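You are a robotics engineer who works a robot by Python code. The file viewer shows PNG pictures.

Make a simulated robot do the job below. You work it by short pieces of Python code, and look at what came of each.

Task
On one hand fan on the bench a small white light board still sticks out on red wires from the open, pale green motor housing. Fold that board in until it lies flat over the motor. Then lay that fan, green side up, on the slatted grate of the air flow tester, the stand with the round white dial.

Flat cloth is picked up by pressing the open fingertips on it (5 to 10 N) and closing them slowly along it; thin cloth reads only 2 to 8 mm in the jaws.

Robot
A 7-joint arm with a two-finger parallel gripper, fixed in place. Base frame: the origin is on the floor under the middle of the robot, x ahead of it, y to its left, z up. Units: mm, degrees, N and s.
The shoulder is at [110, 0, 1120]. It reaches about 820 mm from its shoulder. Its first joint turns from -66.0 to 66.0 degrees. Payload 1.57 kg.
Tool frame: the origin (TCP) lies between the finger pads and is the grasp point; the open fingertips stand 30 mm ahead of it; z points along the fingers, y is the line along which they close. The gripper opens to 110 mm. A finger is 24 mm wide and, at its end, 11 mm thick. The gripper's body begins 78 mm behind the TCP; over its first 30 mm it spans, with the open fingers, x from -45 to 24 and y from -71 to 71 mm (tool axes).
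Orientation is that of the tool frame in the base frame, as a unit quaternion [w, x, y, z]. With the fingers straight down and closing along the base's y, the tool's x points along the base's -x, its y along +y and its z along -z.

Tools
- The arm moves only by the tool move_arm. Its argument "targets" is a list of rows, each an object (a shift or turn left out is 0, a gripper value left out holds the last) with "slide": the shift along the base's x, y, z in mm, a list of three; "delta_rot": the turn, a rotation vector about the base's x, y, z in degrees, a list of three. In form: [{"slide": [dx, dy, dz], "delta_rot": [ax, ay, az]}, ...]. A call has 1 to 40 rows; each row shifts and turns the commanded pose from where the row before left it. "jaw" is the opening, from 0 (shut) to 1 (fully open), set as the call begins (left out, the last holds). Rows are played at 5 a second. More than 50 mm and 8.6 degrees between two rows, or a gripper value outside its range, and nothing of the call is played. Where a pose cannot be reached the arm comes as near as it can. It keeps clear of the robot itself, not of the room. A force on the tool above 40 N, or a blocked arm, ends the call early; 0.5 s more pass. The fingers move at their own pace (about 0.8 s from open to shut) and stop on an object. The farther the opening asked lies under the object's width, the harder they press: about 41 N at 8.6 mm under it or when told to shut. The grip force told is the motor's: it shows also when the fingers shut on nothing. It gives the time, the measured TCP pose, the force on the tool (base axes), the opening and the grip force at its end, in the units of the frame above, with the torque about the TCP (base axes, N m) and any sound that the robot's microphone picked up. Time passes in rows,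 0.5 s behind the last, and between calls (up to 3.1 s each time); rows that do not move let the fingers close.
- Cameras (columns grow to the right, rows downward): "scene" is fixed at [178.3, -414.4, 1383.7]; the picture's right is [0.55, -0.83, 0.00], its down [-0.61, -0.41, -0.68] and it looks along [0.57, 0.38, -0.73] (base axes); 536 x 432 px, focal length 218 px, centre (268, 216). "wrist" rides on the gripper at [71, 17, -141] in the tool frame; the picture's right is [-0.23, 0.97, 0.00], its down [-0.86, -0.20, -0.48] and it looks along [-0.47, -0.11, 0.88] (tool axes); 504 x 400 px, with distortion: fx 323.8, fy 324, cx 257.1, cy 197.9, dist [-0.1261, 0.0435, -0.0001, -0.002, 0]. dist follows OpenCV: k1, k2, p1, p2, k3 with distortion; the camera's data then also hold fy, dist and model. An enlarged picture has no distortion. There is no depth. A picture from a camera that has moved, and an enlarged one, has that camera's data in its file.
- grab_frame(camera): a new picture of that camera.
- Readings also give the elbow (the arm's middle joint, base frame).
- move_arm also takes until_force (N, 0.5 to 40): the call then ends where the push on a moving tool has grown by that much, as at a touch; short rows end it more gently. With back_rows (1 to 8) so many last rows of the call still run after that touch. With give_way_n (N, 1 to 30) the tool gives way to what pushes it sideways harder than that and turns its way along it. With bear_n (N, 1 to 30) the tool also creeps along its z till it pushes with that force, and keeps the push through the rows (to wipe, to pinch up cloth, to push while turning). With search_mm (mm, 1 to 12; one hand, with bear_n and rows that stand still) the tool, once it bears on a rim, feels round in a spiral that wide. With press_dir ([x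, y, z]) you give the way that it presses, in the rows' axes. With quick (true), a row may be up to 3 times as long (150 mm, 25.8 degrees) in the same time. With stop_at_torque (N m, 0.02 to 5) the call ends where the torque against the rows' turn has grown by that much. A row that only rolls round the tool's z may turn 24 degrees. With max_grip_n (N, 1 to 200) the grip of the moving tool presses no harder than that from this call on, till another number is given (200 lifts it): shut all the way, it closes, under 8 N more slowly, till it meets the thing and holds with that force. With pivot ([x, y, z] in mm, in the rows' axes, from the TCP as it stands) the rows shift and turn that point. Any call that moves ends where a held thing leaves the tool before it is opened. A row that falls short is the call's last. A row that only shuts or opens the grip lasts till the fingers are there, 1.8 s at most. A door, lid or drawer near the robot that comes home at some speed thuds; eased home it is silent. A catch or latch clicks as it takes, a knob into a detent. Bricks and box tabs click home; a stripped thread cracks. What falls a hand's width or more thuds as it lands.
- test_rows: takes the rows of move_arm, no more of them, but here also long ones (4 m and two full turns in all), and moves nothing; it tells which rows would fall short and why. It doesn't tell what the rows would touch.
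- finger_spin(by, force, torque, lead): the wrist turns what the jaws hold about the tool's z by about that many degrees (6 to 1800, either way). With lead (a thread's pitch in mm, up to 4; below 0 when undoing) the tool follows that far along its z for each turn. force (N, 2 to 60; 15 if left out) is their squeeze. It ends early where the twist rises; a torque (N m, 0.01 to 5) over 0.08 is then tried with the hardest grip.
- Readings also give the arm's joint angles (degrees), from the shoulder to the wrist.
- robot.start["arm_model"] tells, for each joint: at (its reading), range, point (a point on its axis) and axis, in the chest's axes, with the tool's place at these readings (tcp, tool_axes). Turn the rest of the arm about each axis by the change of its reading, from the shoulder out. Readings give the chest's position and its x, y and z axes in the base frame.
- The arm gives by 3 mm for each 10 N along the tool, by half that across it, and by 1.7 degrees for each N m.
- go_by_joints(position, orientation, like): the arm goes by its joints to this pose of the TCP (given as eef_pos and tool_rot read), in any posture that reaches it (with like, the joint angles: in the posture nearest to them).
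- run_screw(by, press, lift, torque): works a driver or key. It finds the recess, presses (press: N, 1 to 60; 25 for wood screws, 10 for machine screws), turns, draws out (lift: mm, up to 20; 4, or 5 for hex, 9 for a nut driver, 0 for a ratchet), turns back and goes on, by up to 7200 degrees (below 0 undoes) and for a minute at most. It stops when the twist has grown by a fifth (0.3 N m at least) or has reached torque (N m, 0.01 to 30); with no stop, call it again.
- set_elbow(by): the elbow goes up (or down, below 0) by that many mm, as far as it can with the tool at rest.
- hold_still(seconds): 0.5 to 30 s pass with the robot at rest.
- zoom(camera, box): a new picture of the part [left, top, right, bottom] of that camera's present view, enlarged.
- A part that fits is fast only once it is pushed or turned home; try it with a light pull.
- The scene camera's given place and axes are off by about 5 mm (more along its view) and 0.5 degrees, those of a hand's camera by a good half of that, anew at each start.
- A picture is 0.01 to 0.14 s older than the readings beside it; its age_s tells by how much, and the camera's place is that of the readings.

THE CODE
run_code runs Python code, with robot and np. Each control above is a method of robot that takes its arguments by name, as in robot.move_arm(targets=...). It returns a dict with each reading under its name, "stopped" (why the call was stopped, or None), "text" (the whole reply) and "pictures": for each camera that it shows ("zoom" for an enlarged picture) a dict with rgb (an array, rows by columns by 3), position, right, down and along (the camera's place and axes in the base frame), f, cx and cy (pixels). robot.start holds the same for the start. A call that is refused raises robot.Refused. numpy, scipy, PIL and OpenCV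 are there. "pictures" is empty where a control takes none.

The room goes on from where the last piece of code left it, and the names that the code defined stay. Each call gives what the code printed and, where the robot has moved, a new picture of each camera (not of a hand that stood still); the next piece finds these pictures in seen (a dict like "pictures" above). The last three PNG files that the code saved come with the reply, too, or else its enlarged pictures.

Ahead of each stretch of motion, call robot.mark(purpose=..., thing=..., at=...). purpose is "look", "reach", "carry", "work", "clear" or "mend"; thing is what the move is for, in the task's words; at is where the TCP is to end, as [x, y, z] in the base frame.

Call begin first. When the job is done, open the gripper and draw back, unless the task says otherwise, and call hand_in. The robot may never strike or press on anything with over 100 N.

Request:
begin()

```text
The code runs in /workdir/runs/start0.
time: 0.0
eef_pos: [466.2, -14.8, 988.3]
tool_rot: [0.0, 0.0, 1.0, -0.001]
ft_force: [-0.6, 0.2, 0.4]
ft_torque: [0.02, 0.03, 0.03]
grip_width: 110.3
grip_force: 0.1
joint angles: [-6.1, 28.5, -1.3, 113.7, 1.0, 37.8, 4.1]
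elbow: [292.0, 15.8, 1403.7]
chest position: [110.4, 0.9, 1120.4]
chest axes: [[1.0, 0.0, 0.0], [0.0, 1.0, 0.0], [0.0, 0.0, 1.0]]
at 0 s; pictures: scene, wrist
```

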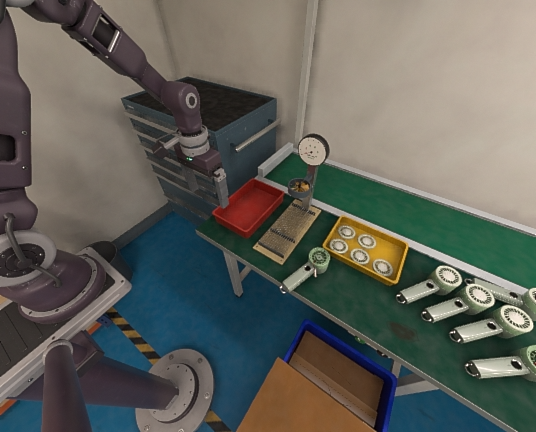

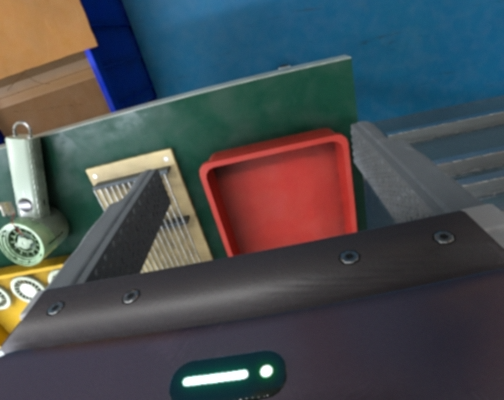

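```python
print(robot.start.keys())
for k,v in robot.start['pictures'].items():
    print(k,{a:b for a,b in v.items() if a!='rgb'})
print(robot.start['arm_model'])
from PIL import Image
z=robot.zoom(camera='scene',box=[270,235,345,300]); Image.fromarray(z['pictures']['zoom']['rgb']).save('a.png')
print({a:b for a,b in z['pictures']['zoom'].items() if a!='rgb'}, z['pictures']['zoom']['rgb'].shape)
z2=robot.zoom(camera='scene',box=[230,125,370,275]); Image.fromarray(z2['pictures']['zoom']['rgb']).save('b.png')
z3=robot.zoom(camera='wrist',box=[0,110,130,280]); Image.fromarray(z3['pictures']['zoom']['rgb']).save('c.png')
```

```text
dict_keys(['stopped', 'text', 'time', 'eef_pos', 'tool_rot', 'ft_force', 'ft_torque', 'grip_width', 'grip_force', 'joint angles', 'elbow', 'chest position', 'chest axes', 'pictures', 'arm_model'])
scene {'position': array([ 178.3, -414.4, 1383.7]), 'right': array([ 0.5548, -0.832 ,  0.    ]), 'down': array([-0.6082, -0.4055, -0.6824]), 'along': array([ 0.5678,  0.3786, -0.731 ]), 'f': 218.1, 'cx': 268.0, 'cy': 216.0, 'age_s': 0.022}
wrist {'position': array([ 396.3,    2.2, 1129.7]), 'right': array([0.2263, 0.974 , 0.0018]), 'down': array([ 0.8556, -0.1997,  0.4776]), 'along': array([ 0.4655, -0.1065, -0.8786]), 'f': 323.8, 'cx': 257.1, 'cy': 197.9, 'fy': 324.0, 'dist': array([-1.261e-01,  4.350e-02, -1.000e-04, -2.000e-03,  0.000e+00]), 'model': 'radial', 'age_s': 0.023}
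{'at': [-6.08, 28.48, -1.31, 113.74, 1.02, 37.78, 4.12], 'range': [[-64.0, 64.0], [-84.0, 118.0], [-147.0, 147.0], [2.0, 147.0], [-164.0, 164.0], [-115.0, 115.0], [-172.0, 172.0]], 'point': [[0.0, 0.0, -114.0], [0.0, 0.0, 0.0], [47.9, 5.1, 88.7], [183.1, 18.9, 282.9], [251.9, 24.3, 237.8], [356.5, -14.7, 106.8], [356.5, -14.7, 42.8]], 'axis': [[0.0, 0.0, -1.0], [-0.1059, 0.9944, 0.0], [0.4742, 0.0505, 0.879], [-0.0858, 0.9963, -0.0109], [0.6112, 0.044, -0.7903], [-0.0717, 0.9974, 0.0], [0.0001, 0.0, -1.0]], 'slides': [False, False, False, False, False, False, False], 'tcp': [356.5, -14.7, -130.2], 'tool_axes': [[-1.0, 0.0001, -0.0001], [0.0001, 1.0, 0.0], [0.0001, 0.0, -1.0]]}
{'position': array([ 178.3, -414.4, 1383.7]), 'right': array([ 0.5548, -0.832 ,  0.    ]), 'down': array([-0.6082, -0.4055, -0.6824]), 'along': array([ 0.5678,  0.3786, -0.731 ]), 'f': 1449.2, 'cx': 5.5, 'cy': -126.3, 'age_s': 0.022} (432, 536, 3)
at 0 s; pictures: a.png, b.png, c.png
```

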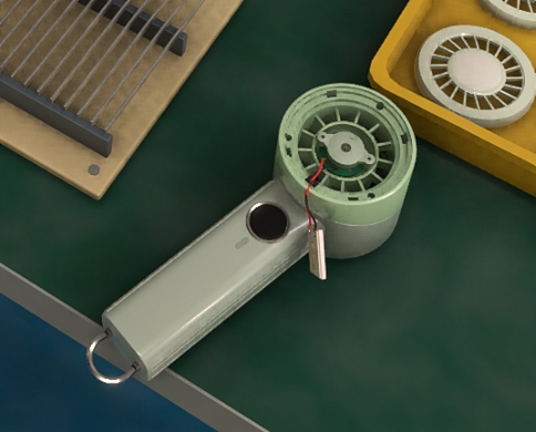

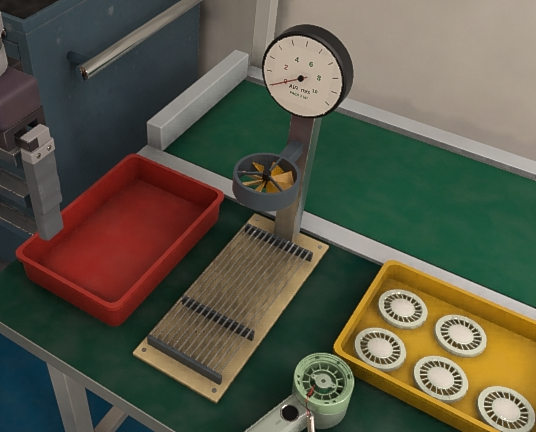

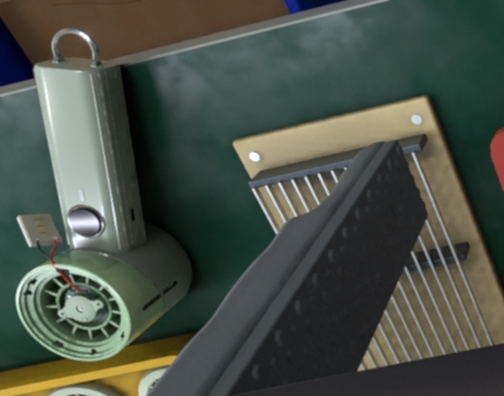

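```python
def zm(cam,box,name=None,scale=2):
    p=robot.zoom(camera=cam,box=box)['pictures']['zoom']
    if name:
        im=Image.fromarray(p['rgb']); im=im.resize((im.width*scale,im.height*scale),Image.LANCZOS); im.save(name)
    return p
S1=zm('scene',[298,243,338,279],'a.png')
W1=zm('wrist',[0,195,75,270],'b.png')
for p in (S1,W1): print({a:b for a,b in p.items() if a!='rgb'},p['rgb'].shape)
def ray(p,u,v,scale=2):
    u=(u+0.5)/scale-0.5; v=(v+0.5)/scale-0.5
    d=p['along']+p['right']*(u-p['cx'])/p['f']+p['down']*(v-p['cy'])/p.get('fy',p['f'])
    return np.array(p['position'],float),d/np.linalg.norm(d)
def tri(*rays):
    A=np.zeros((3,3));b=np.zeros(3)
    for o,d in rays:
        M=np.eye(3)-np.outer(d,d);A+=M;b+=M@o
    x=np.linalg.solve(A,b)
    return x.round(1),[round(float(np.linalg.norm(np.cross(x-o,d))),1) for o,d in rays]
def atz(r,z):
    o,d=r; return (o+d*(z-o[2])/d[2]).round(1)
def proj(p,X,scale=2):
    d=np.array(X,float)-p['position']; z=d@p['along']
    u=p['cx']+p['f']*(d@p['right'])/z; v=p['cy']+p.get('fy',p['f'])*(d@p['down'])/z
    return np.array([(u+.5)*scale-.5,(v+.5)*scale-.5])
```

```text
{'position': array([ 178.3, -414.4, 1383.7]), 'right': array([ 0.5548, -0.832 ,  0.    ]), 'down': array([-0.6082, -0.4055, -0.6824]), 'along': array([ 0.5678,  0.3786, -0.731 ]), 'f': 2616.7, 'cx': -332.0, 'cy': -324.0, 'age_s': 0.022} (432, 536, 3)
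{'position': array([ 396.3,    2.2, 1129.7]), 'right': array([0.2263, 0.974 , 0.0018]), 'down': array([ 0.8556, -0.1997,  0.4776]), 'along': array([ 0.4655, -0.1065, -0.8786]), 'f': 1592.1, 'cx': 1392.5, 'cy': 15.0, 'age_s': 0.023} (396, 504, 3)
at 0 s; pictures: a.png, b.png
```

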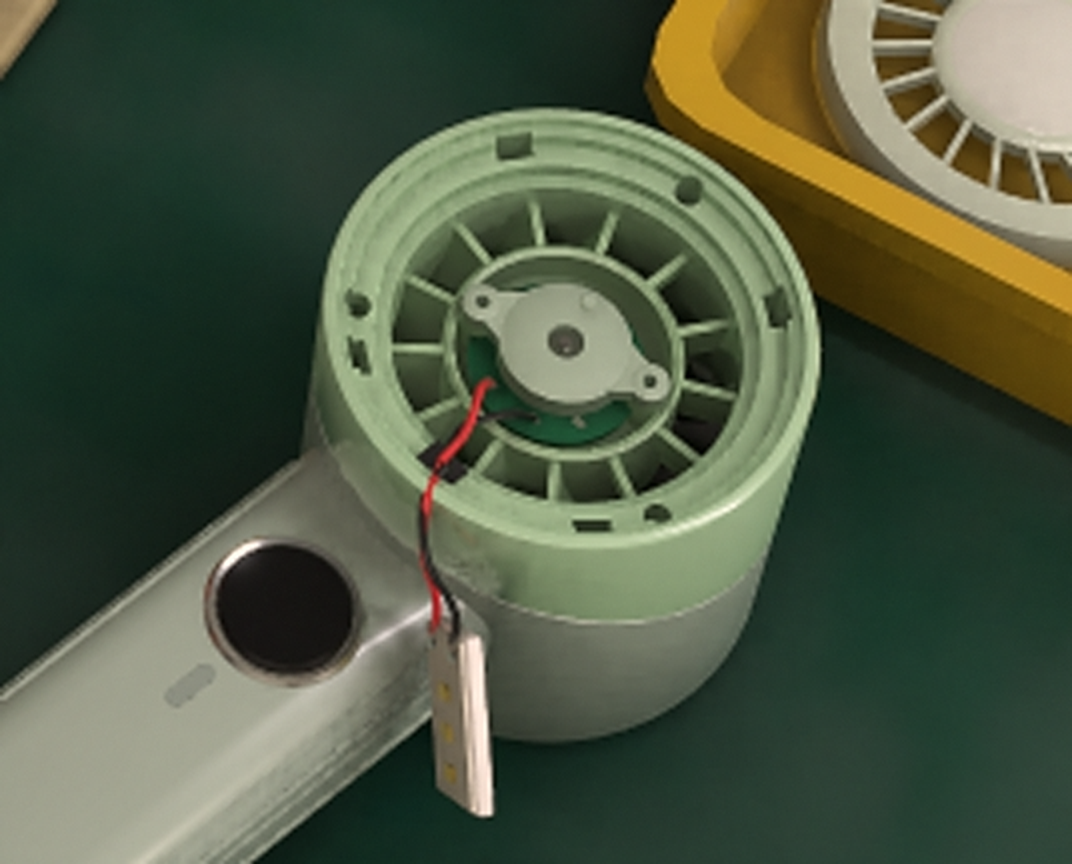

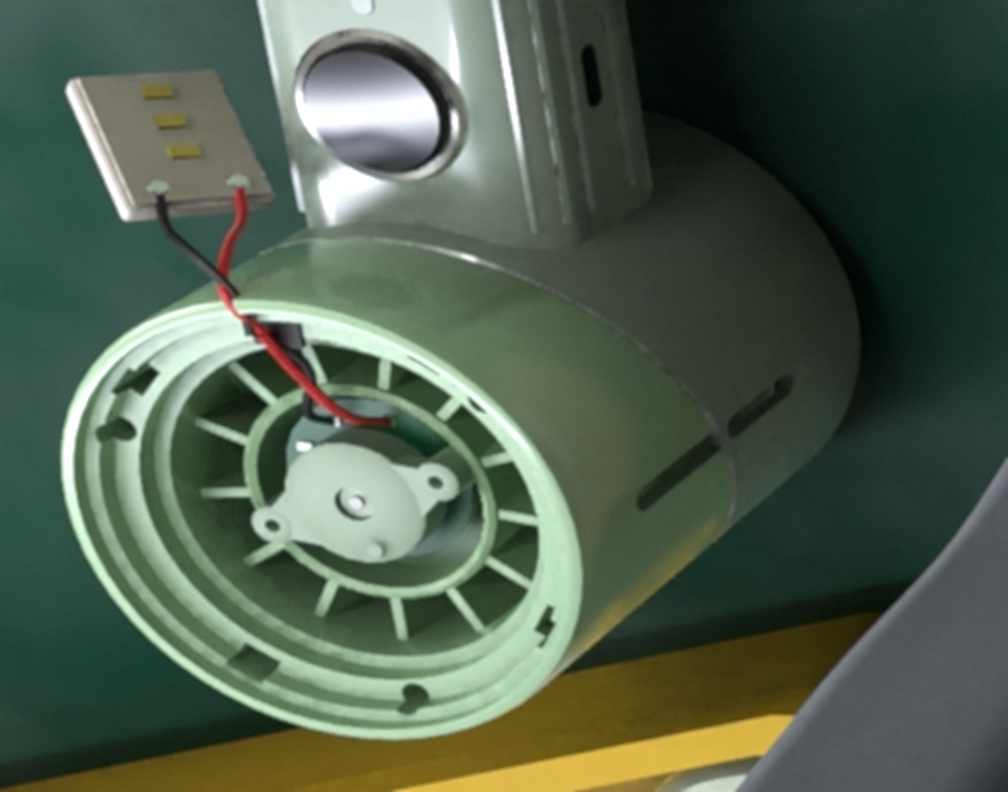

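```python
pts={'hub':((565,342),(355,502)),
'earL':((483,302),(436,482)),
'earR':((650,381),(272,525)),
'nub':((590,301),(376,548)),
'holeFar':((688,190),(415,697)),
'holeR':((657,513),(117,430)),
'sqR':((592,525),(137,380)),
'sqfarR':((776,307),(254,661)),
'sqfarL':((514,146),(545,625)),
'button':((283,611),(376,106)),
'ledind':((190,685),(362,2)),
'led1':((444,691),(184,151)),
'led2':((447,731),(170,121)),
'led3':((451,772),(157,92)),
'redsolder':((436,633),(238,181)),
'blksolder':((455,640),(158,187)),
'redroot':((490,383),(391,423)),
'tipTop':((485,815),(72,82)),
'tipBot':((437,783),(215,71)),
'baseTop':((473,633),(126,215)),
'baseBot':((430,615),(272,200)),
}
P={}
for k,(a,b) in pts.items():
    P[k],e=tri(ray(S1,*a),ray(W1,*b)); print(k,P[k],e)
S2=zm('scene',[270,235,345,300],'a.png')
W2=zm('wrist',[0,110,130,280],'b.png')
S3=zm('scene',[245,170,335,272],'c.png')
```

```text
hub [ 562.8 -343.5  812.9] [2.1, 2.1]
earL [ 562.5 -332.3  812.7] [2.1, 2.1]
earR [ 563.2 -354.9  813.4] [2.0, 2.0]
nub [ 569.1 -343.8  814.2] [2.2, 2.2]
holeFar [ 588.7 -347.9  818.4] [2.0, 2.0]
holeR [ 545.6 -363.5  814.5] [1.9, 1.9]
sqR [ 540.1 -357.4  813.8] [1.9, 1.9]
sqfarR [ 578.9 -364.2  818.2] [1.9, 1.9]
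sqfarL [ 582.7 -326.3  817.9] [2.2, 2.2]
button [ 520.4 -328.   792.9] [2.1, 2.1]
ledind [ 506.9 -322.7  790.8] [1.1, 1.1]
led1 [ 519.1 -350.2  797.1] [2.0, 2.0]
led2 [ 516.1 -352.5  794.1] [2.0, 2.0]
led3 [ 513.2 -355.   790.8] [2.0, 2.0]
redsolder [ 524.7 -345.9  797.9] [2.6, 2.6]
blksolder [ 521.  -349.   804.5] [2.8, 2.8]
redroot [ 555.5 -337.5  807.9] [1.9, 1.9]
tipTop [ 508.7 -361.2  793.6] [2.0, 2.0]
tipBot [ 514.7 -353.5  783.9] [2.1, 2.1]
baseTop [ 521.6 -350.9  808. ] [2.2, 2.2]
baseBot [ 527.8 -344.1  796.9] [2.0, 2.0]
at 0 s; pictures: a.png, b.png, c.png
```

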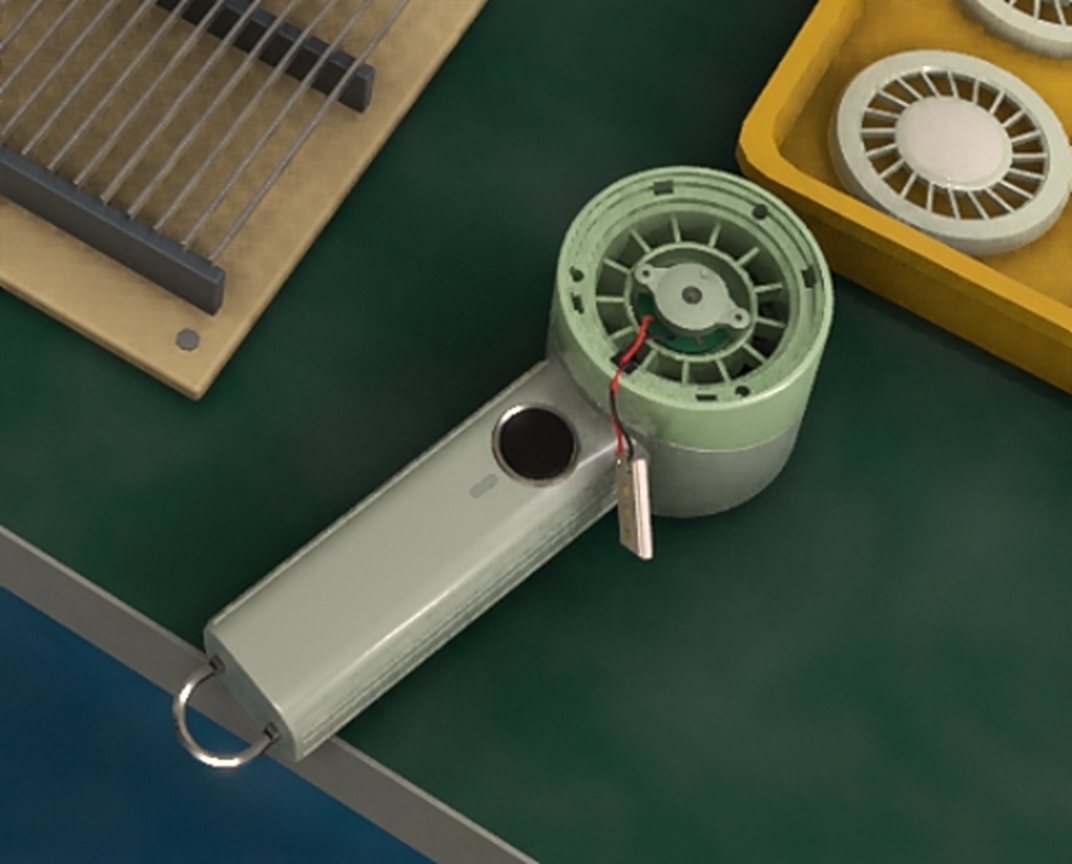

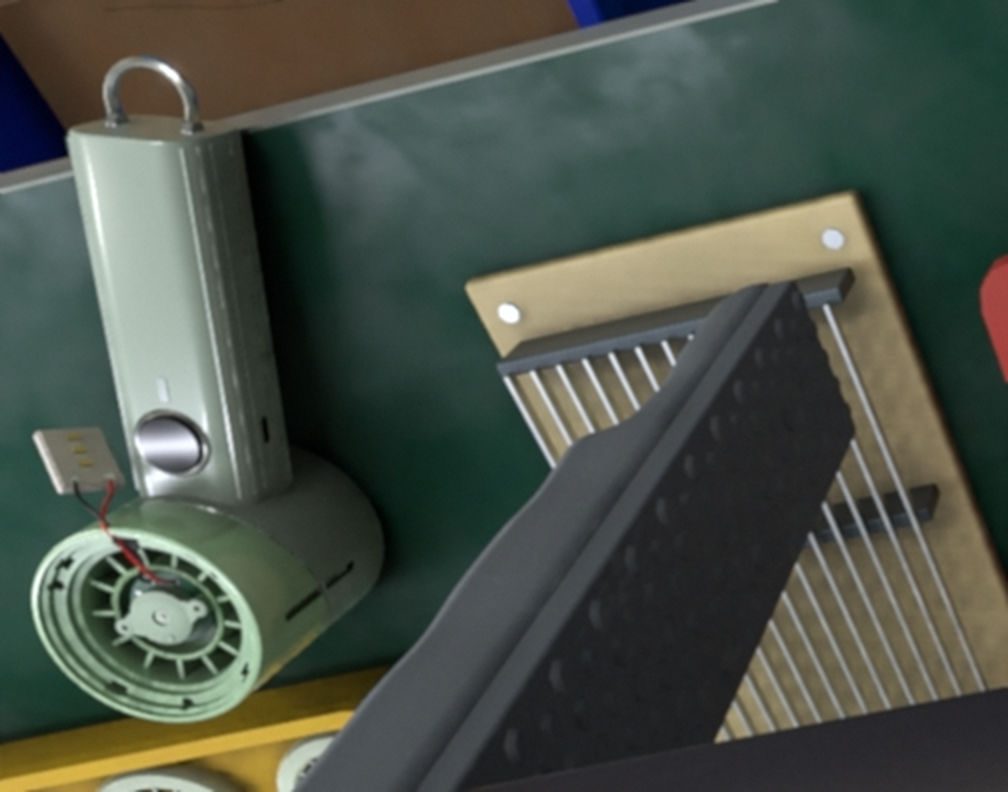

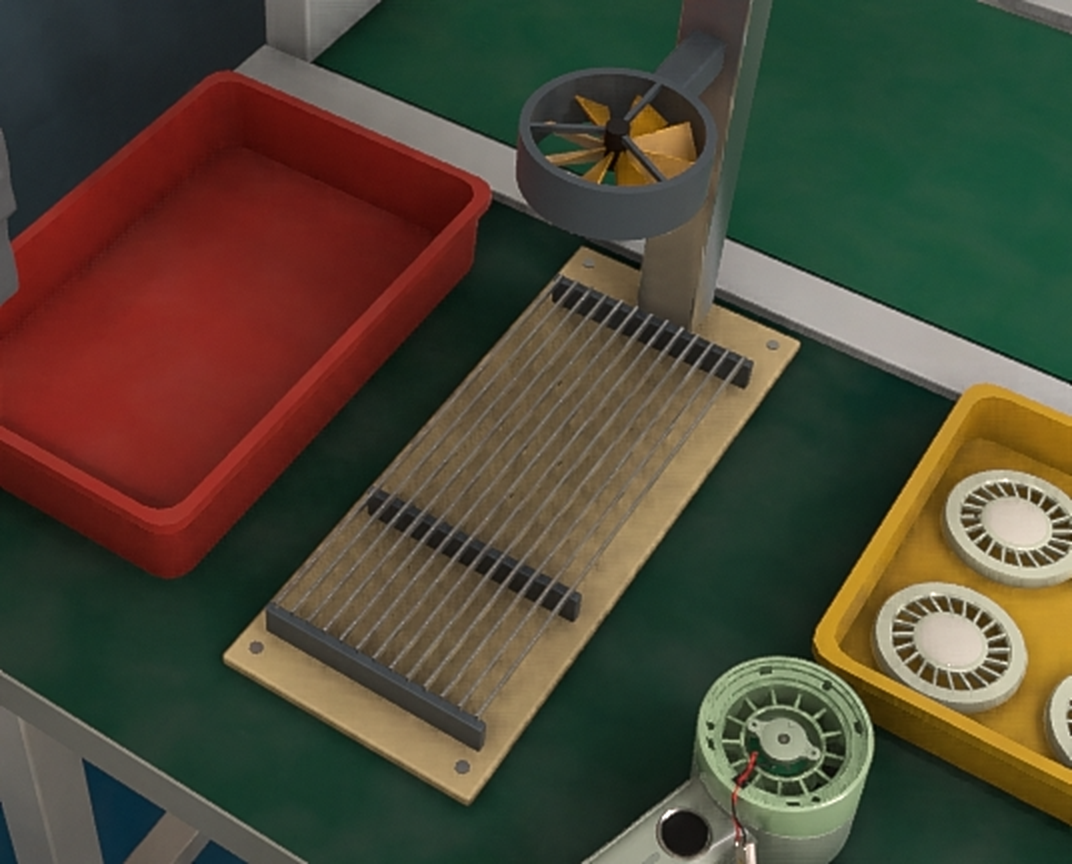

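```python
pts2={'screwR':((187,340),(509,313)),
'cornerR':((200,393),(467,284)),
'barR_top_near':((215,283),(499,364)),
'barR_top_far':((224,272),(501,375)),
'loopL':((215,663),(192,127)),
'loopR':((271,733),(116,119)),
'button':((537,444),(170,443)),
'ledind':((484,487),(163,390)),
'hub':((692,295),(162,617)),
}
for k,(a,b) in pts2.items():
    P[k],e=tri(ray(S2,*a),ray(W2,*b)); print(k,P[k],e)
pts3={'screwL':((256,647),(833,239)),'screwR':((462,767),(509,313)),'cornerL':((224,657),(854,192)),'barL':((268,610),(843,290)),'midL':((371,492),(937,495))}
for k,(a,b) in pts3.items():
    P[k],e=tri(ray(S3,*a),ray(W2,*b)); print(k,P[k],e)
zb=P['screwR'][2]
for k,a in {'farR':(772,345),'farL':(588,264),'postL':(640,305),'postR':(695,328),'postRR':(712,312)}.items(): print(k,atz(ray(S3,*a),zb))
zt=P['barR_top_far'][2]
for k,a in {'farbarR':(750,365),'farbarL':(557,280),'midR':(578,598),'midL':(371,492),'nearR':(482,727),'nearL':(270,607)}.items(): print(k,atz(ray(S3,*a),zt))
for z in range(840,960,20): print(atz(ray(S3,617,128),z))
```

```text
screwR [ 516.  -238.9  762. ] [2.8, 2.8]
cornerR [ 506.1 -248.3  759.3] [3.2, 3.2]
barR_top_near [ 525.7 -240.1  775.7] [3.0, 3.0]
barR_top_far [ 528.9 -240.6  776.7] [3.2, 3.2]
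loopL [ 444.6 -289.4  770.3] [2.3, 2.3]
loopR [ 438.  -307.9  769.7] [2.1, 2.1]
button [ 520.5 -328.1  793.1] [2.2, 2.2]
ledind [ 505.9 -322.7  790.5] [2.0, 2.0]
hub [ 562.9 -343.5  812.9] [2.2, 2.2]
screwL [ 516.4 -139.9  762.6] [3.7, 3.7]
screwR [ 516.  -238.8  762.1] [2.9, 2.9]
cornerL [ 506.  -130.6  759.9] [4.3, 4.3]
barL [ 527.7 -138.4  773.7] [3.7, 3.7]
midL [ 603.2 -137.4  768.6] [6.3, 6.3]
farR [ 795.6 -241.7  762.1]
farL [ 796.6 -142.7  762.1]
postL [ 785.1 -177.4  762.1]
postR [ 785.7 -206.5  762.1]
postRR [ 800.  -208.4  762.1]
farbarR [ 763.8 -242.9  776.7]
farbarL [ 764.1 -142.2  776.7]
midR [ 604.9 -241.4  776.7]
midL [ 605.2 -140.5  776.7]
nearR [ 530.6 -240.4  776.7]
nearL [ 531.7 -139.7  776.7]
[ 807.8 -143.6  840. ]
[ 784.7 -153.5  860. ]
[ 761.5 -163.5  880. ]
[ 738.4 -173.4  900. ]
[ 715.2 -183.4  920. ]
[ 692.  -193.4  940. ]
at 0 s; pictures: none, as the robot has not moved
```

```python
from PIL import ImageDraw
def crop(p,box,name,k=8,scale=2,grid=20):
    # box in 2x coords
    im=Image.fromarray(p['rgb']); im=im.resize((im.width*scale,im.height*scale),Image.LANCZOS).crop(box)
    s=k/scale
    im=im.resize((int(im.width*s),int(im.height*s)),Image.BICUBIC)
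    d=ImageDraw.Draw(im)
    for x in range((box[0]//grid+1)*grid,box[2],grid):
        d.line([((x-box[0]+.5)*s,0),((x-box[0]+.5)*s,8)],fill='yellow'); d.text(((x-box[0])*s-6,10),str(x),fill='yellow')
        for y in range((box[1]//grid+1)*grid,box[3],grid):
            cx,cy=(x-box[0]+.5)*s,(y-box[1]+.5)*s
            d.ellipse([cx-1,cy-1,cx+1,cy+1],fill='cyan')
    for y in range((box[1]//grid+1)*grid,box[3],grid):
        d.line([(0,(y-box[1]+.5)*s),(8,(y-box[1]+.5)*s)],fill='yellow'); d.text((10,(y-box[1])*s-4),str(y),fill='yellow')
    im.save(name)
crop(S1,(360,350,620,680),'a.png',k=6)
crop(W1,(110,150,440,460),'b.png',k=6)
```

```text
at 0 s; pictures: a.png, b.png
```

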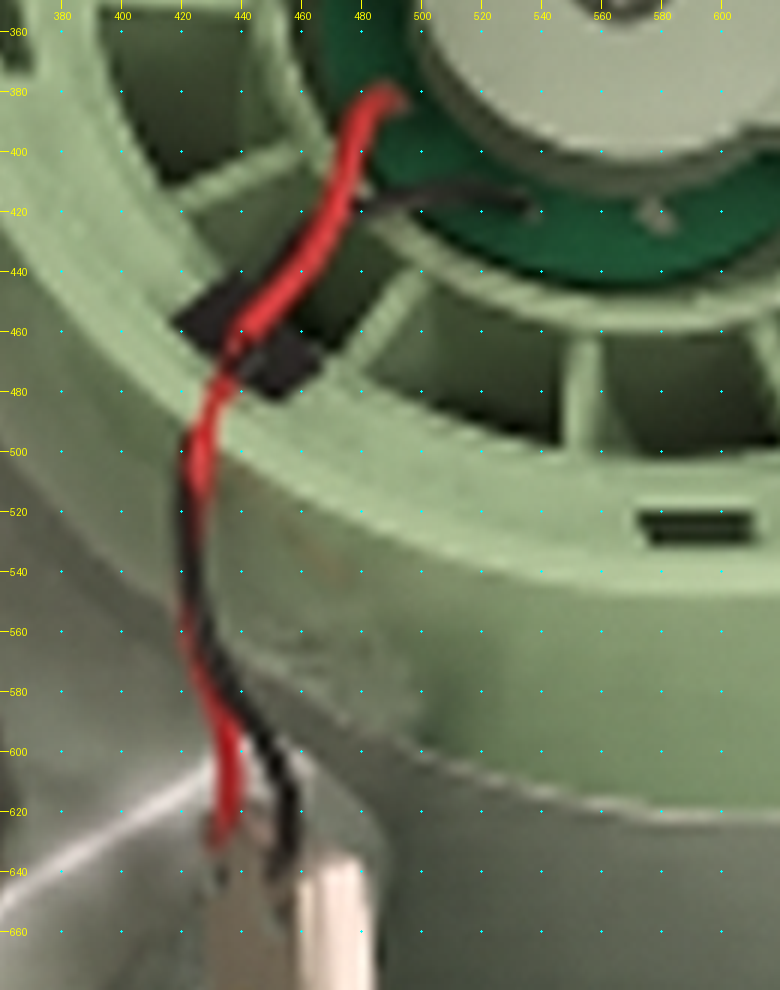

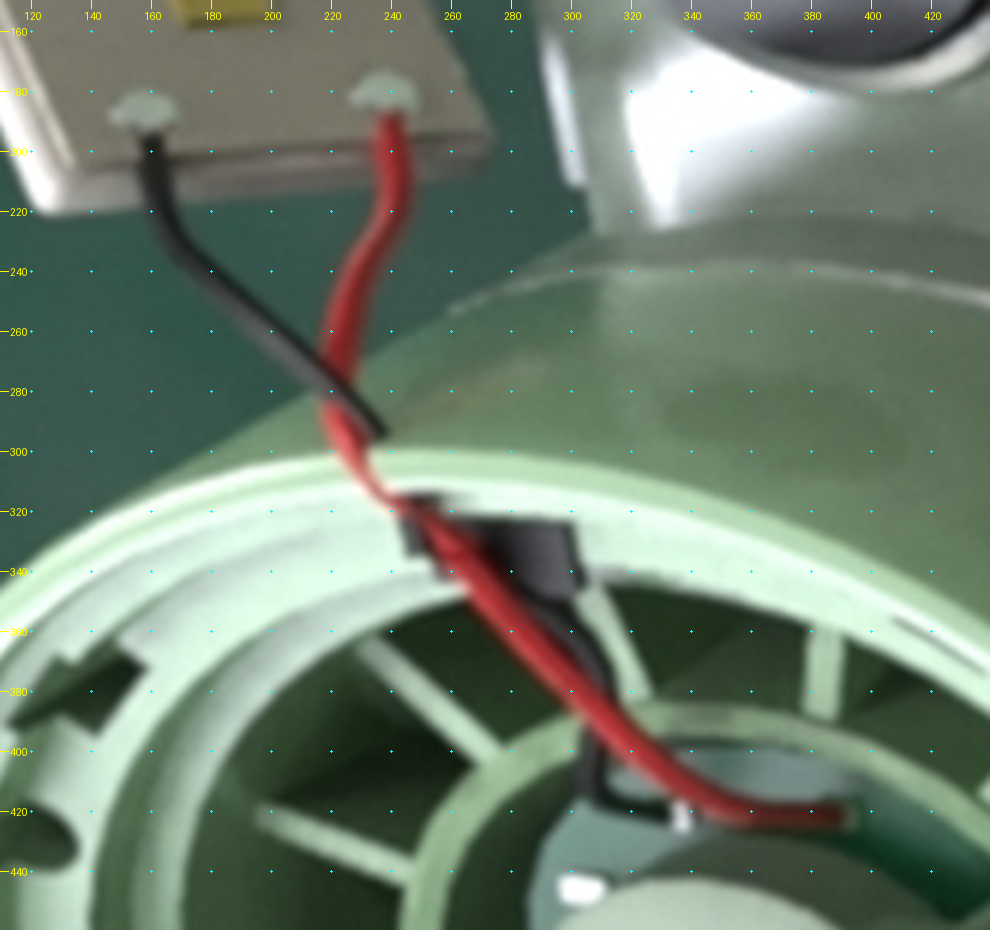

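```python
from scipy.optimize import least_squares
from scipy.spatial.transform import Rotation as R
def signed(r1,r2):
    n=np.cross(r1[1],r2[1]);n/=np.linalg.norm(n);return (r1[0]-r2[0])@n
off=np.mean([signed(ray(S1,*pts[k][0]),ray(W1,*pts[k][1])) for k in ['hub','earL','earR','led1','led2','led3','button']]);print(off)
def dens(c,n=40):
    c=np.array(c,float);return np.concatenate([np.linspace(c[i],c[i+1],n,endpoint=False) for i in range(len(c)-1)])
redS=dens([(493,384),(485,382),(478,395),(472,420),(460,442),(442,460),(432,482),(426,500),(424,525),(423,555),(428,575),(436,592),(437,612),(431,632),(432,642)])
redW=[(391,422),(355,421),(335,410),(310,388),(280,355),(255,328),(238,314),(222,292),(221,270),(230,240),(241,215),(239,190),(238,181)]
blkS=dens([(540,420),(510,413),(480,418),(458,435),(440,462),(425,490),(421,520),(424,550),(432,573),(448,595),(456,615),(453,640),(455,652)])
blkW=[(336,422),(308,412),(308,375),(290,350),(236,294),(200,258),(168,228),(160,198),(158,186)]
for nm,cs,cw in (('red',redS,redW),('blk',blkS,blkW)):
    for w in cw:
        rw=ray(W1,*w); e=np.array([abs(signed(ray(S1,*s),rw)-off) for s in cs]); i=e.argmin()
        print(nm,w,cs[i].round(),tri(ray(S1,*cs[i]),rw)[0],e[i].round(2))
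for a,b in [((417,457),(300,324)),((440,438),(305,347)),((467,470),(250,340)),((450,484),(243,315))]:
    print(tri(ray(S1,*a),ray(W1,*b)))
# rim circle fit
rimS=[(560,108),(450,135),(370,195),(328,275),(322,340),(345,425),(400,492),(480,535),(590,549),(690,528),(770,470),(815,390),(820,320),(790,235),(730,165),(650,122)]
rimW=[(62,460),(75,390),(120,335),(180,307),(245,300),(330,313),(420,352),(500,415),(560,500),(582,580),(565,660),(510,718),(410,741),(300,722),(200,668),(120,595),(75,520)]
def res(q):
    c=q[:3];n=np.array([q[3],q[4],1]);n/=np.linalg.norm(n);out=[]
    for p,L,sg in ((S1,rimS,1),(W1,rimW,-1)):
        for uv in L:
            o,d=ray(p,*uv); o=o-sg*N0*off/2
            x=o+d*((c-o)@n)/(d@n);out.append(np.linalg.norm(x-c)-q[5])
    return out
N0=np.cross(ray(S1,565,342)[1],ray(W1,355,502)[1]);N0/=np.linalg.norm(N0)
s=least_squares(res,[563,-343,817,0,0,30]);print(s.x.round(3),np.std(s.fun))
```

```text
-4.058525967548408
red (391, 422) [492. 384.] [ 555.6 -337.8  807.7] 0.0
red (355, 421) [485. 383.] [ 552.4 -337.5  811.9] 0.01
red (335, 410) [479. 393.] [ 549.8 -337.7  813.1] 0.01
red (310, 388) [473. 417.] [ 546.2 -338.5  813.2] 0.01
red (280, 355) [456. 446.] [ 540.9 -338.7  813.8] 0.0
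red (255, 328) [439. 467.] [ 536.3 -338.3  814.7] 0.02
red (238, 314) [432. 481.] [ 533.9 -338.6  815.1] 0.03
red (222, 292) [426. 502.] [ 531.  -339.1  814.6] 0.03
red (221, 270) [424. 528.] [ 529.2 -340.1  812. ] 0.03
red (230, 240) [425. 564.] [ 527.8 -341.8  807.1] 0.02
red (241, 215) [437. 602.] [ 527.2 -344.6  801.3] 0.0
red (239, 190) [432. 630.] [ 525.  -345.4  798.7] 0.02
red (238, 181) [432. 641.] [ 524.3 -346.   797.5] 0.0
blk (336, 422) [538. 419.] [ 554.2 -344.8  807.3] 0.01
blk (308, 412) [508. 413.] [ 549.7 -341.9  812.3] 0.03
blk (308, 375) [467. 428.] [ 544.8 -338.5  812.4] 0.01
blk (290, 350) [450. 447.] [ 540.9 -338.   812.9] 0.02
blk (236, 294) [424. 498.] [ 531.9 -338.5  813.8] 0.01
blk (200, 258) [423. 542.] [ 527.  -341.   812.5] 0.03
blk (168, 228) [450. 601.] [ 524.1 -346.8  808.3] 0.01
blk (160, 198) [453. 640.] [ 521.5 -348.9  804.7] 0.01
blk (158, 186) [455. 652.] [ 520.7 -349.6  803.5] 0.46
(array([ 537.9, -335.1,  812.3]), [1.8, 1.8])
(array([ 541.2, -336.3,  812.7]), [2.2, 2.2])
(array([ 538.4, -341.2,  813.6]), [2.2, 2.2])
(array([ 535.4, -340.3,  813.3]), [2.4, 2.4])
[ 5.62208e+02 -3.43565e+02  8.18105e+02 -1.28000e-01  0.00000e+00
  3.07650e+01] 0.712443315999218
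at 0 s; pictures: none, as the robot has not moved
```

```python
F1=zm('scene',[180,140,250,215],'a.png')
F2=zm('wrist',[120,150,200,230],'b.png')
F3=zm('wrist',[325,105,415,195],'c.png')
T0=np.array(robot.start['eef_pos'])
for nm,p in (('F1',F1),('F2',F2),('F3',F3)):
    for y in (-55.15,55.15):
        print(nm,y,[proj(p,T0+[x,y,-30]).round() for x in (-12,0,12)])
```

```text
F1 -55.15 [array([586., 804.]), array([620., 774.]), array([653., 746.])]
F1 55.15 [array([263., 633.]), array([298., 607.]), array([332., 582.])]
F2 -55.15 [array([487., 171.]), array([560., 349.]), array([629., 516.])]
F2 55.15 [array([2362., -247.]), array([2382.,  -45.]), array([2400.,  145.])]
F3 -55.15 [array([-1325.,   552.]), array([-1262.,   706.]), array([-1202.,   852.])]
F3 55.15 [array([308., 187.]), array([324., 363.]), array([340., 529.])]
at 0 s; pictures: a.png, b.png, c.png
```

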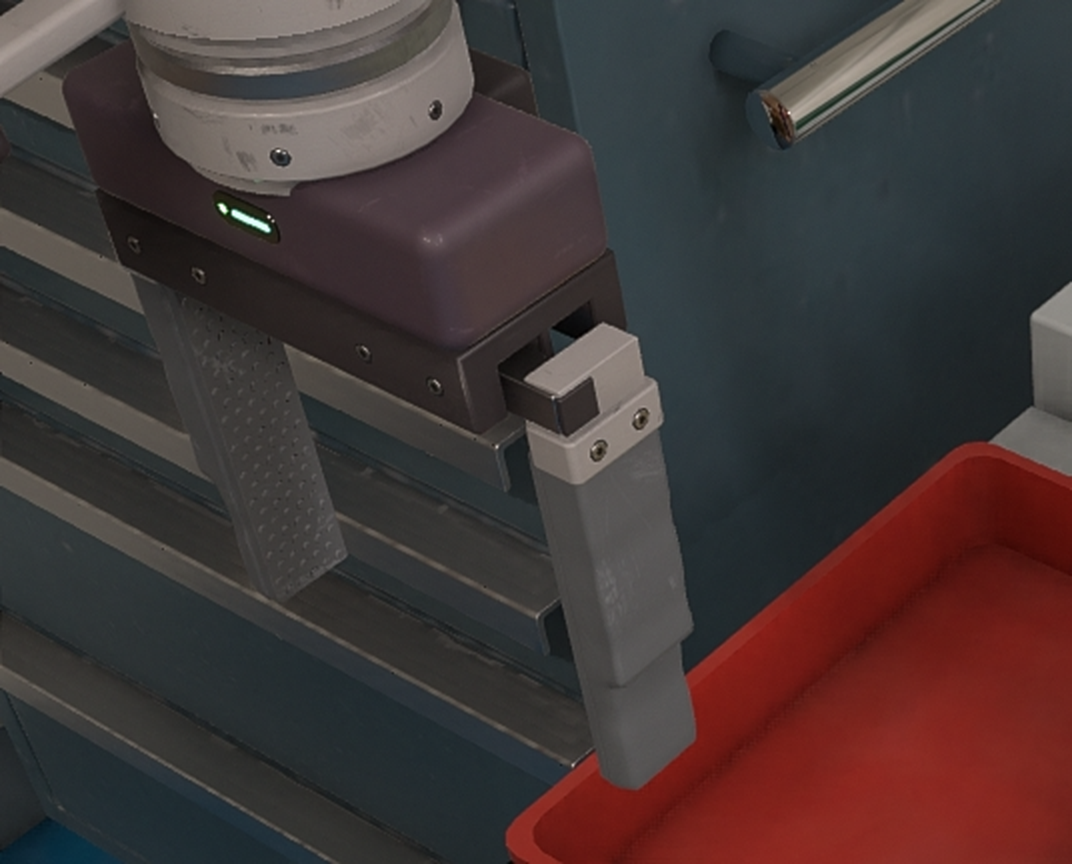

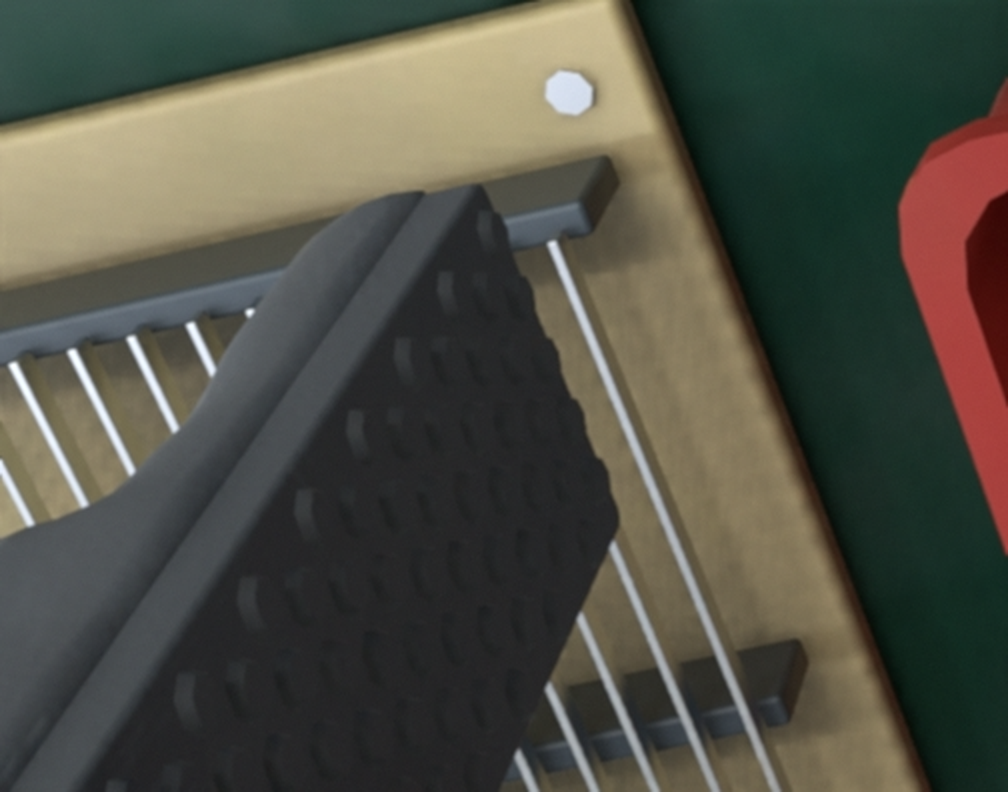

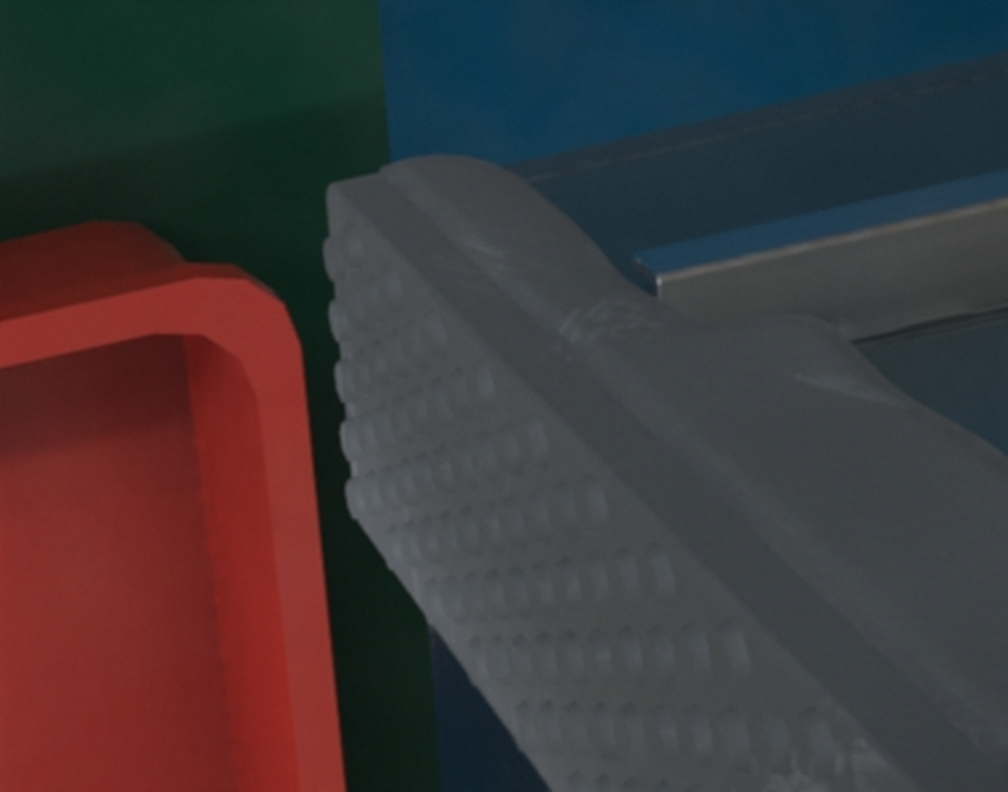

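```python
def Rq(q): return R.from_quat([q[1],q[2],q[3],q[0]]).as_matrix()
st=robot.start
def pose(r): return np.array(r['eef_pos'],float),Rq(r['tool_rot'])
for p in (S1,S2,S3,F1): p['cam']='s'
for p in (W1,W2,F2,F3): p['cam']='w'
CAL={'s':np.zeros(6),'w':np.zeros(6)}
def cor(p,cal=None):
    c=(cal or CAL)[p['cam']]
    M=np.array([p['right'],p['down'],p['along']]).T
    M2=M@R.from_rotvec(np.radians(c[3:])).as_matrix()
    q=dict(p);q['position']=p['position']+M@c[:3];q['right'],q['down'],q['along']=M2.T
    return q
OBS=[]  # (name,pic,uv)
for k,(a,b) in pts.items():
    if k in('hub','earL','earR','nub','holeFar','holeR','sqR','sqfarR','sqfarL','button','led1','led2','led3'): OBS+=[(k,S1,a),(k,W1,b)]
for k in ('screwR','loopL','loopR','ledind'): OBS+=[(k,S2,pts2[k][0]),(k,W2,pts2[k][1])]
OBS+=[('screwL',S3,(256,647)),('screwL',F2,(569,93))]
KN=[(T0+[-12,55.6,-30],F1,(280,602)),(T0+[12,55.6,-30],F1,(348,555)),
(T0+[-12,-55.6,-30],F1,(603,775)),
(T0+[-11.5,-55.6,-30],F2,(482,184)),(T0+[11.5,-55.6,-30],F2,(616,530)),
(T0+[-11.5,55.6,-30],F3,(328,185)),(T0+[11.5,55.6,-30],F3,(354,520))]
def bundle():
    names=sorted({o[0] for o in OBS})
    x0=np.concatenate([CAL['s'],CAL['w']]+[tri(*[ray(cor(p),*uv) for k,p,uv in OBS if k==n])[0] for n in names])
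    def f(x):
        cal={'s':x[:6],'w':x[6:12]};X=dict(zip(names,x[12:].reshape(-1,3)))
        out=list(x[:6]/[5,5,8,.5,.5,.5])+list(x[6:12]/[2.5,2.5,3,.3,.3,.3]);cache={}
        for Xk,p,uv,sg in [(X[k],p,uv,.25) for k,p,uv in OBS]+[(a,p,uv,.7) for a,p,uv in KN]:
            q=cache.get(id(p)) or cache.setdefault(id(p),cor(p,cal))
            z=(Xk-q['position'])@q['along']
            out+=list((proj(q,Xk)-uv)*z/(2*q['f'])/sg)
        return np.array(out)
    s=least_squares(f,x0);CAL['s']=s.x[:6];CAL['w']=s.x[6:12]
    print('cal',s.x[:12].round(2),'rms',np.sqrt(np.mean(s.fun[12:]**2)).round(2),'max',abs(s.fun).max().round(1))
    return dict(zip(names,s.x[12:].reshape(-1,3).round(1)))
X=bundle();print(X)
def T(*a): return tri(*[ray(cor(p),*uv) for p,uv in a])
for k in ('tipTop','tipBot','baseTop','baseBot'): X[k]=T((S1,pts[k][0]),(W1,pts[k][1]))[0];print(k,X[k])
```

```text
cal [ 0.84  2.36 -1.79 -0.35 -0.36 -0.36 -0.17 -0.43  1.51 -0.03 -0.05  0.29] rms 0.24 max 1.0
{'button': array([ 517.9, -329.1,  788.8]), 'earL': array([ 559.8, -333. ,  809.3]), 'earR': array([ 560.5, -355.7,  810.1]), 'holeFar': array([ 585.8, -348.3,  815.4]), 'holeR': array([ 543.1, -364.4,  811. ]), 'hub': array([ 560.1, -344.3,  809.5]), 'led1': array([ 516.7, -351.4,  793.1]), 'led2': array([ 513.7, -353.8,  790. ]), 'led3': array([ 510.8, -356.3,  786.6]), 'ledind': array([ 503.4, -324. ,  786.2]), 'loopL': array([ 442.1, -291.1,  764.7]), 'loopR': array([ 435.5, -309.8,  764.1]), 'nub': array([ 566.4, -344.5,  810.9]), 'screwL': array([ 514. , -140.3,  756.9]), 'screwR': array([ 513.5, -239.8,  757.1]), 'sqR': array([ 537.5, -358.4,  810.2]), 'sqfarL': array([ 579.8, -326.8,  814.8]), 'sqfarR': array([ 576.1, -364.8,  815.1])}
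tipTop [ 506.3 -362.5  789.5]
tipBot [ 512.3 -354.7  779.7]
baseTop [ 519.2 -352.   804.1]
baseBot [ 525.4 -345.2  793. ]
at 0 s; pictures: none, as the robot has not moved
```

```python
def un(v): v=np.array(v,float);return v/np.linalg.norm(v)
a0=un(X['tipTop']+X['tipBot']-X['baseTop']-X['baseBot'])
w0=X['tipTop']+X['baseTop']-X['tipBot']-X['baseBot'];w0=un(w0-a0*(w0@a0))
C0=(X['tipTop']+X['tipBot']+X['baseTop']+X['baseBot'])/4
print(a0,w0,C0)
def frame(x,z): z=un(z);x=un(np.array(x,float)-z*(z@x));return np.array([x,np.cross(z,x),z]).T
Rg=frame(-a0,-w0)
cmd=[*pose(st)]
def rows_to(ways,start=None,step=35,ang=8.0):
    p,M=start or cmd;rows=[]
    for q,N in ways:
        rv=np.degrees(R.from_matrix(N@M.T).as_rotvec());d=np.array(q,float)-p
        n=int(max(1,np.ceil(np.linalg.norm(d)/step),np.ceil(np.linalg.norm(rv)/ang)))
        rows+=[{'slide':(d/n).tolist(),'delta_rot':(rv/n).tolist()}]*n;p,M=np.array(q,float),N
    return rows
def show(r): print({k:r[k] for k in ('stopped','time','eef_pos','tool_rot','ft_force','ft_torque','grip_width','grip_force','joint angles','elbow') if k in r})
def go(ways,step=35,ang=8.0,extra=0,**kw):
    global last
    rows=rows_to(ways,step=step,ang=ang)+[{'slide':[0,0,0]}]*extra
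    r=robot.move_arm(targets=rows,**kw);last=r;show(r)
    if r['stopped']: cmd[:]=pose(r);print(r['text'])
    elif ways: cmd[:]=[np.array(ways[-1][0],float),ways[-1][1]]
    return r
pre=C0+3*a0+w0*(7.5+30+30)
print(pre)
rows=rows_to([(pre,Rg)]);print(len(rows));print(robot.test_rows(targets=rows)['text'])
nh=un([-.115,.04,.99]);a1=un([.98,-.17,.12]);a1=un(a1-nh*(a1@nh));l1=np.cross(nh,a1)
for phi in (30,45,60,75):
    w1=np.cos(np.radians(phi))*nh+np.sin(np.radians(phi))*l1
    Re=frame(-a1,-w1);pe=X['hub']+nh*12+w1*32
    print(phi,robot.test_rows(targets=rows_to([(pre,Rg),(C0+32*w0,Rg),(pe,Re)],step=400,ang=30))['text'])
```

```text
[-0.60376852 -0.46443733 -0.64789007] [-0.41880998 -0.50673292  0.75353828] [ 515.8   -353.6    791.575]
[ 485.71902051 -389.19778431  840.49516379]
18
every row is in reach
30 would fall short: row 7, 8, 9 (row 7: the arm is stretched; short by 6.0 mm and 11.0 degrees; another posture of the arm reaches the last pose)
45 would fall short: row 7, 8, 9 (row 7: the arm is stretched; short by 11.0 mm and 21.0 degrees; another posture of the arm reaches the last pose)
60 would fall short: row 7, 8, 9, 10 (row 7: the arm is stretched; short by 7.0 mm and 13.0 degrees; another posture of the arm reaches the last pose)
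75 would fall short: row 7, 8, 9, 10, 11, 12 (row 7: the arm is stretched; short by 10.0 mm and 18.0 degrees; another posture of the arm reaches the last pose)
at 0 s; pictures: scene, wrist
```

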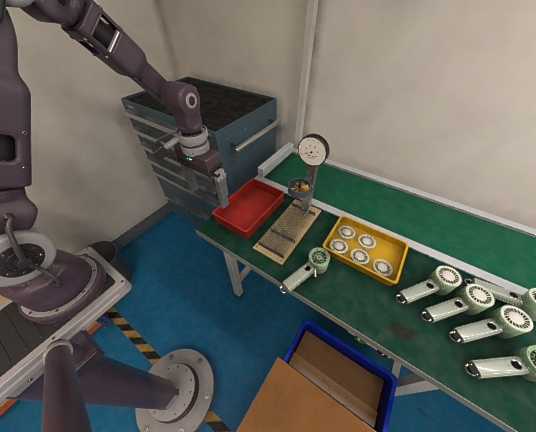

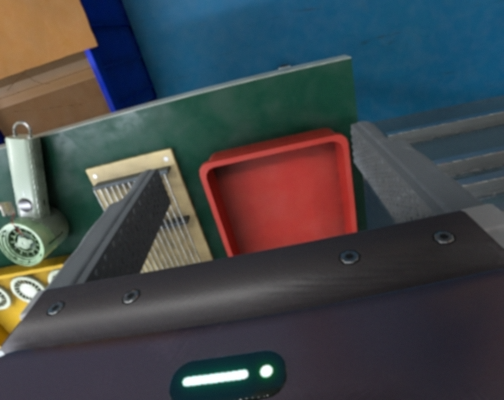

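```python
SH=np.array(st['chest position'])
def wd(p,M): return np.linalg.norm(p-237*M[:,2]-SH)
def rot(ax,deg): return R.from_rotvec(un(ax)*np.radians(deg)).as_matrix()
def board(psi,e,phi):
    # columns: a (to tip), w (upper edge), n (LED side)
    a=np.array([np.cos(np.radians(psi))*np.cos(np.radians(e)),np.sin(np.radians(psi))*np.cos(np.radians(e)),np.sin(np.radians(e))])
    l=un(np.cross([0,0,1],a));u=np.cross(a,l)
    w=np.cos(np.radians(phi))*u+np.sin(np.radians(phi))*l
    return np.array([a,w,np.cross(a,w)]).T
def angles(B):
    a,w,n=B.T;l=un(np.cross([0,0,1],a));u=np.cross(a,l)
    return np.degrees([np.arctan2(a[1],a[0])%(2*np.pi),np.arcsin(a[2]),np.arctan2(w@l,w@u)])
B0=np.array([a0,w0,np.cross(a0,w0)]).T;print(angles(B0))
H=np.array([531.5,-339.5,811.3])
for lean in (0,8,15):
    Rg=rot(B0[:,2],lean)@frame(-a0,-w0)
    pg=C0+3*a0+1*w0-30*Rg[:,2]
    ways=[(pg-40*Rg[:,2],Rg),(pg,Rg)]
    for ang in [(220,-20,0),(226,0,0),(240,18,0),(265,28,3),(290,30,12),(315,28,25),(335,24,38),(350,18,48)]:
        D=board(*ang)@B0.T;ways.append((H+D@(pg-H),D@Rg))
    print(lean,Rg[:,2].round(2),[round(wd(*w)) for w in ways],robot.test_rows(targets=rows_to(ways,step=400,ang=16))['text'])
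```

```text
[217.56859203 -40.38271036   8.41231851]
0 [ 0.42  0.51 -0.75] [589, 586, 538, 543, 540, 512, 498, 491, 482, 472] would fall short: row 9 (row 9: the arm is stretched; short by 10.0 mm and 4.0 degrees; another posture of the arm reaches the last pose)
8 [ 0.33  0.44 -0.84] [581, 578, 537, 546, 540, 502, 479, 466, 454, 443] every row is in reach
15 [ 0.25  0.37 -0.9 ] [575, 573, 538, 550, 543, 498, 466, 447, 433, 422] every row is in reach
at 0 s; pictures: scene, wrist
```

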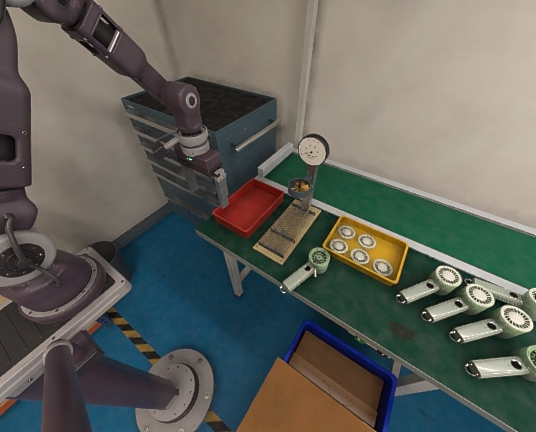

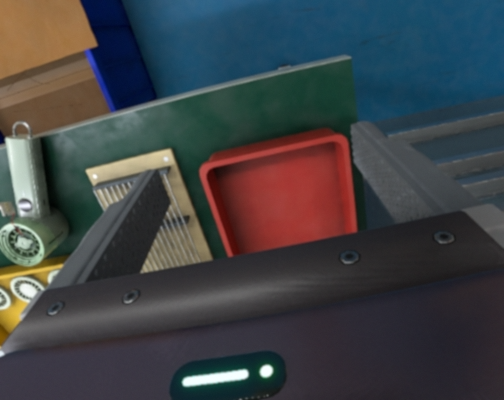

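```python
Rg=rot(B0[:,2],12)@frame(-a0,-w0)
pg=C0+3*a0+1*w0-30*Rg[:,2]
pre=pg-40*Rg[:,2]
print(robot.test_rows(targets=rows_to([(pre,Rg),(pg,Rg)]))['text'])
robot.mark(purpose='reach',thing='light board',at=pg.round(1).tolist())
r=go([(pre,Rg)],jaw=0.14)
print(cmd[0],np.degrees(R.from_matrix(pose(r)[1]@Rg.T).as_rotvec()))
def zat(cam,Xc,half,name=None):
    p=seen_now[cam];u,v=proj(p,Xc,scale=1)
    q=zm(cam,[int(u-half*1.25),int(v-half),int(u+half*1.25),int(v+half)],name);q['cam']=cam[0];return q
def look(cam,Xc,half,name):
    global seen_now
    seen_now=robot.grab_frame(camera=cam)['pictures'];return zat(cam,Xc,half,name)
```

```text
every row is in reach
{'stopped': None, 'time': 4.2, 'eef_pos': [492.9, -383.3, 854.1], 'tool_rot': [-0.142, 0.905, 0.342, 0.208], 'ft_force': [-0.4, -0.3, -0.1], 'ft_torque': [0.03, -0.04, 0.01], 'grip_width': 15.3, 'grip_force': 0.0, 'joint angles': [51.4, 85.0, -5.4, 21.0, 33.3, 84.8, 80.0], 'elbow': [318.5, -269.0, 1120.0]}
[ 493.68096319 -383.43687996  851.4091588 ] [0.00885314 0.27570566 0.05946171]
at 4 s; pictures: scene, wrist
```

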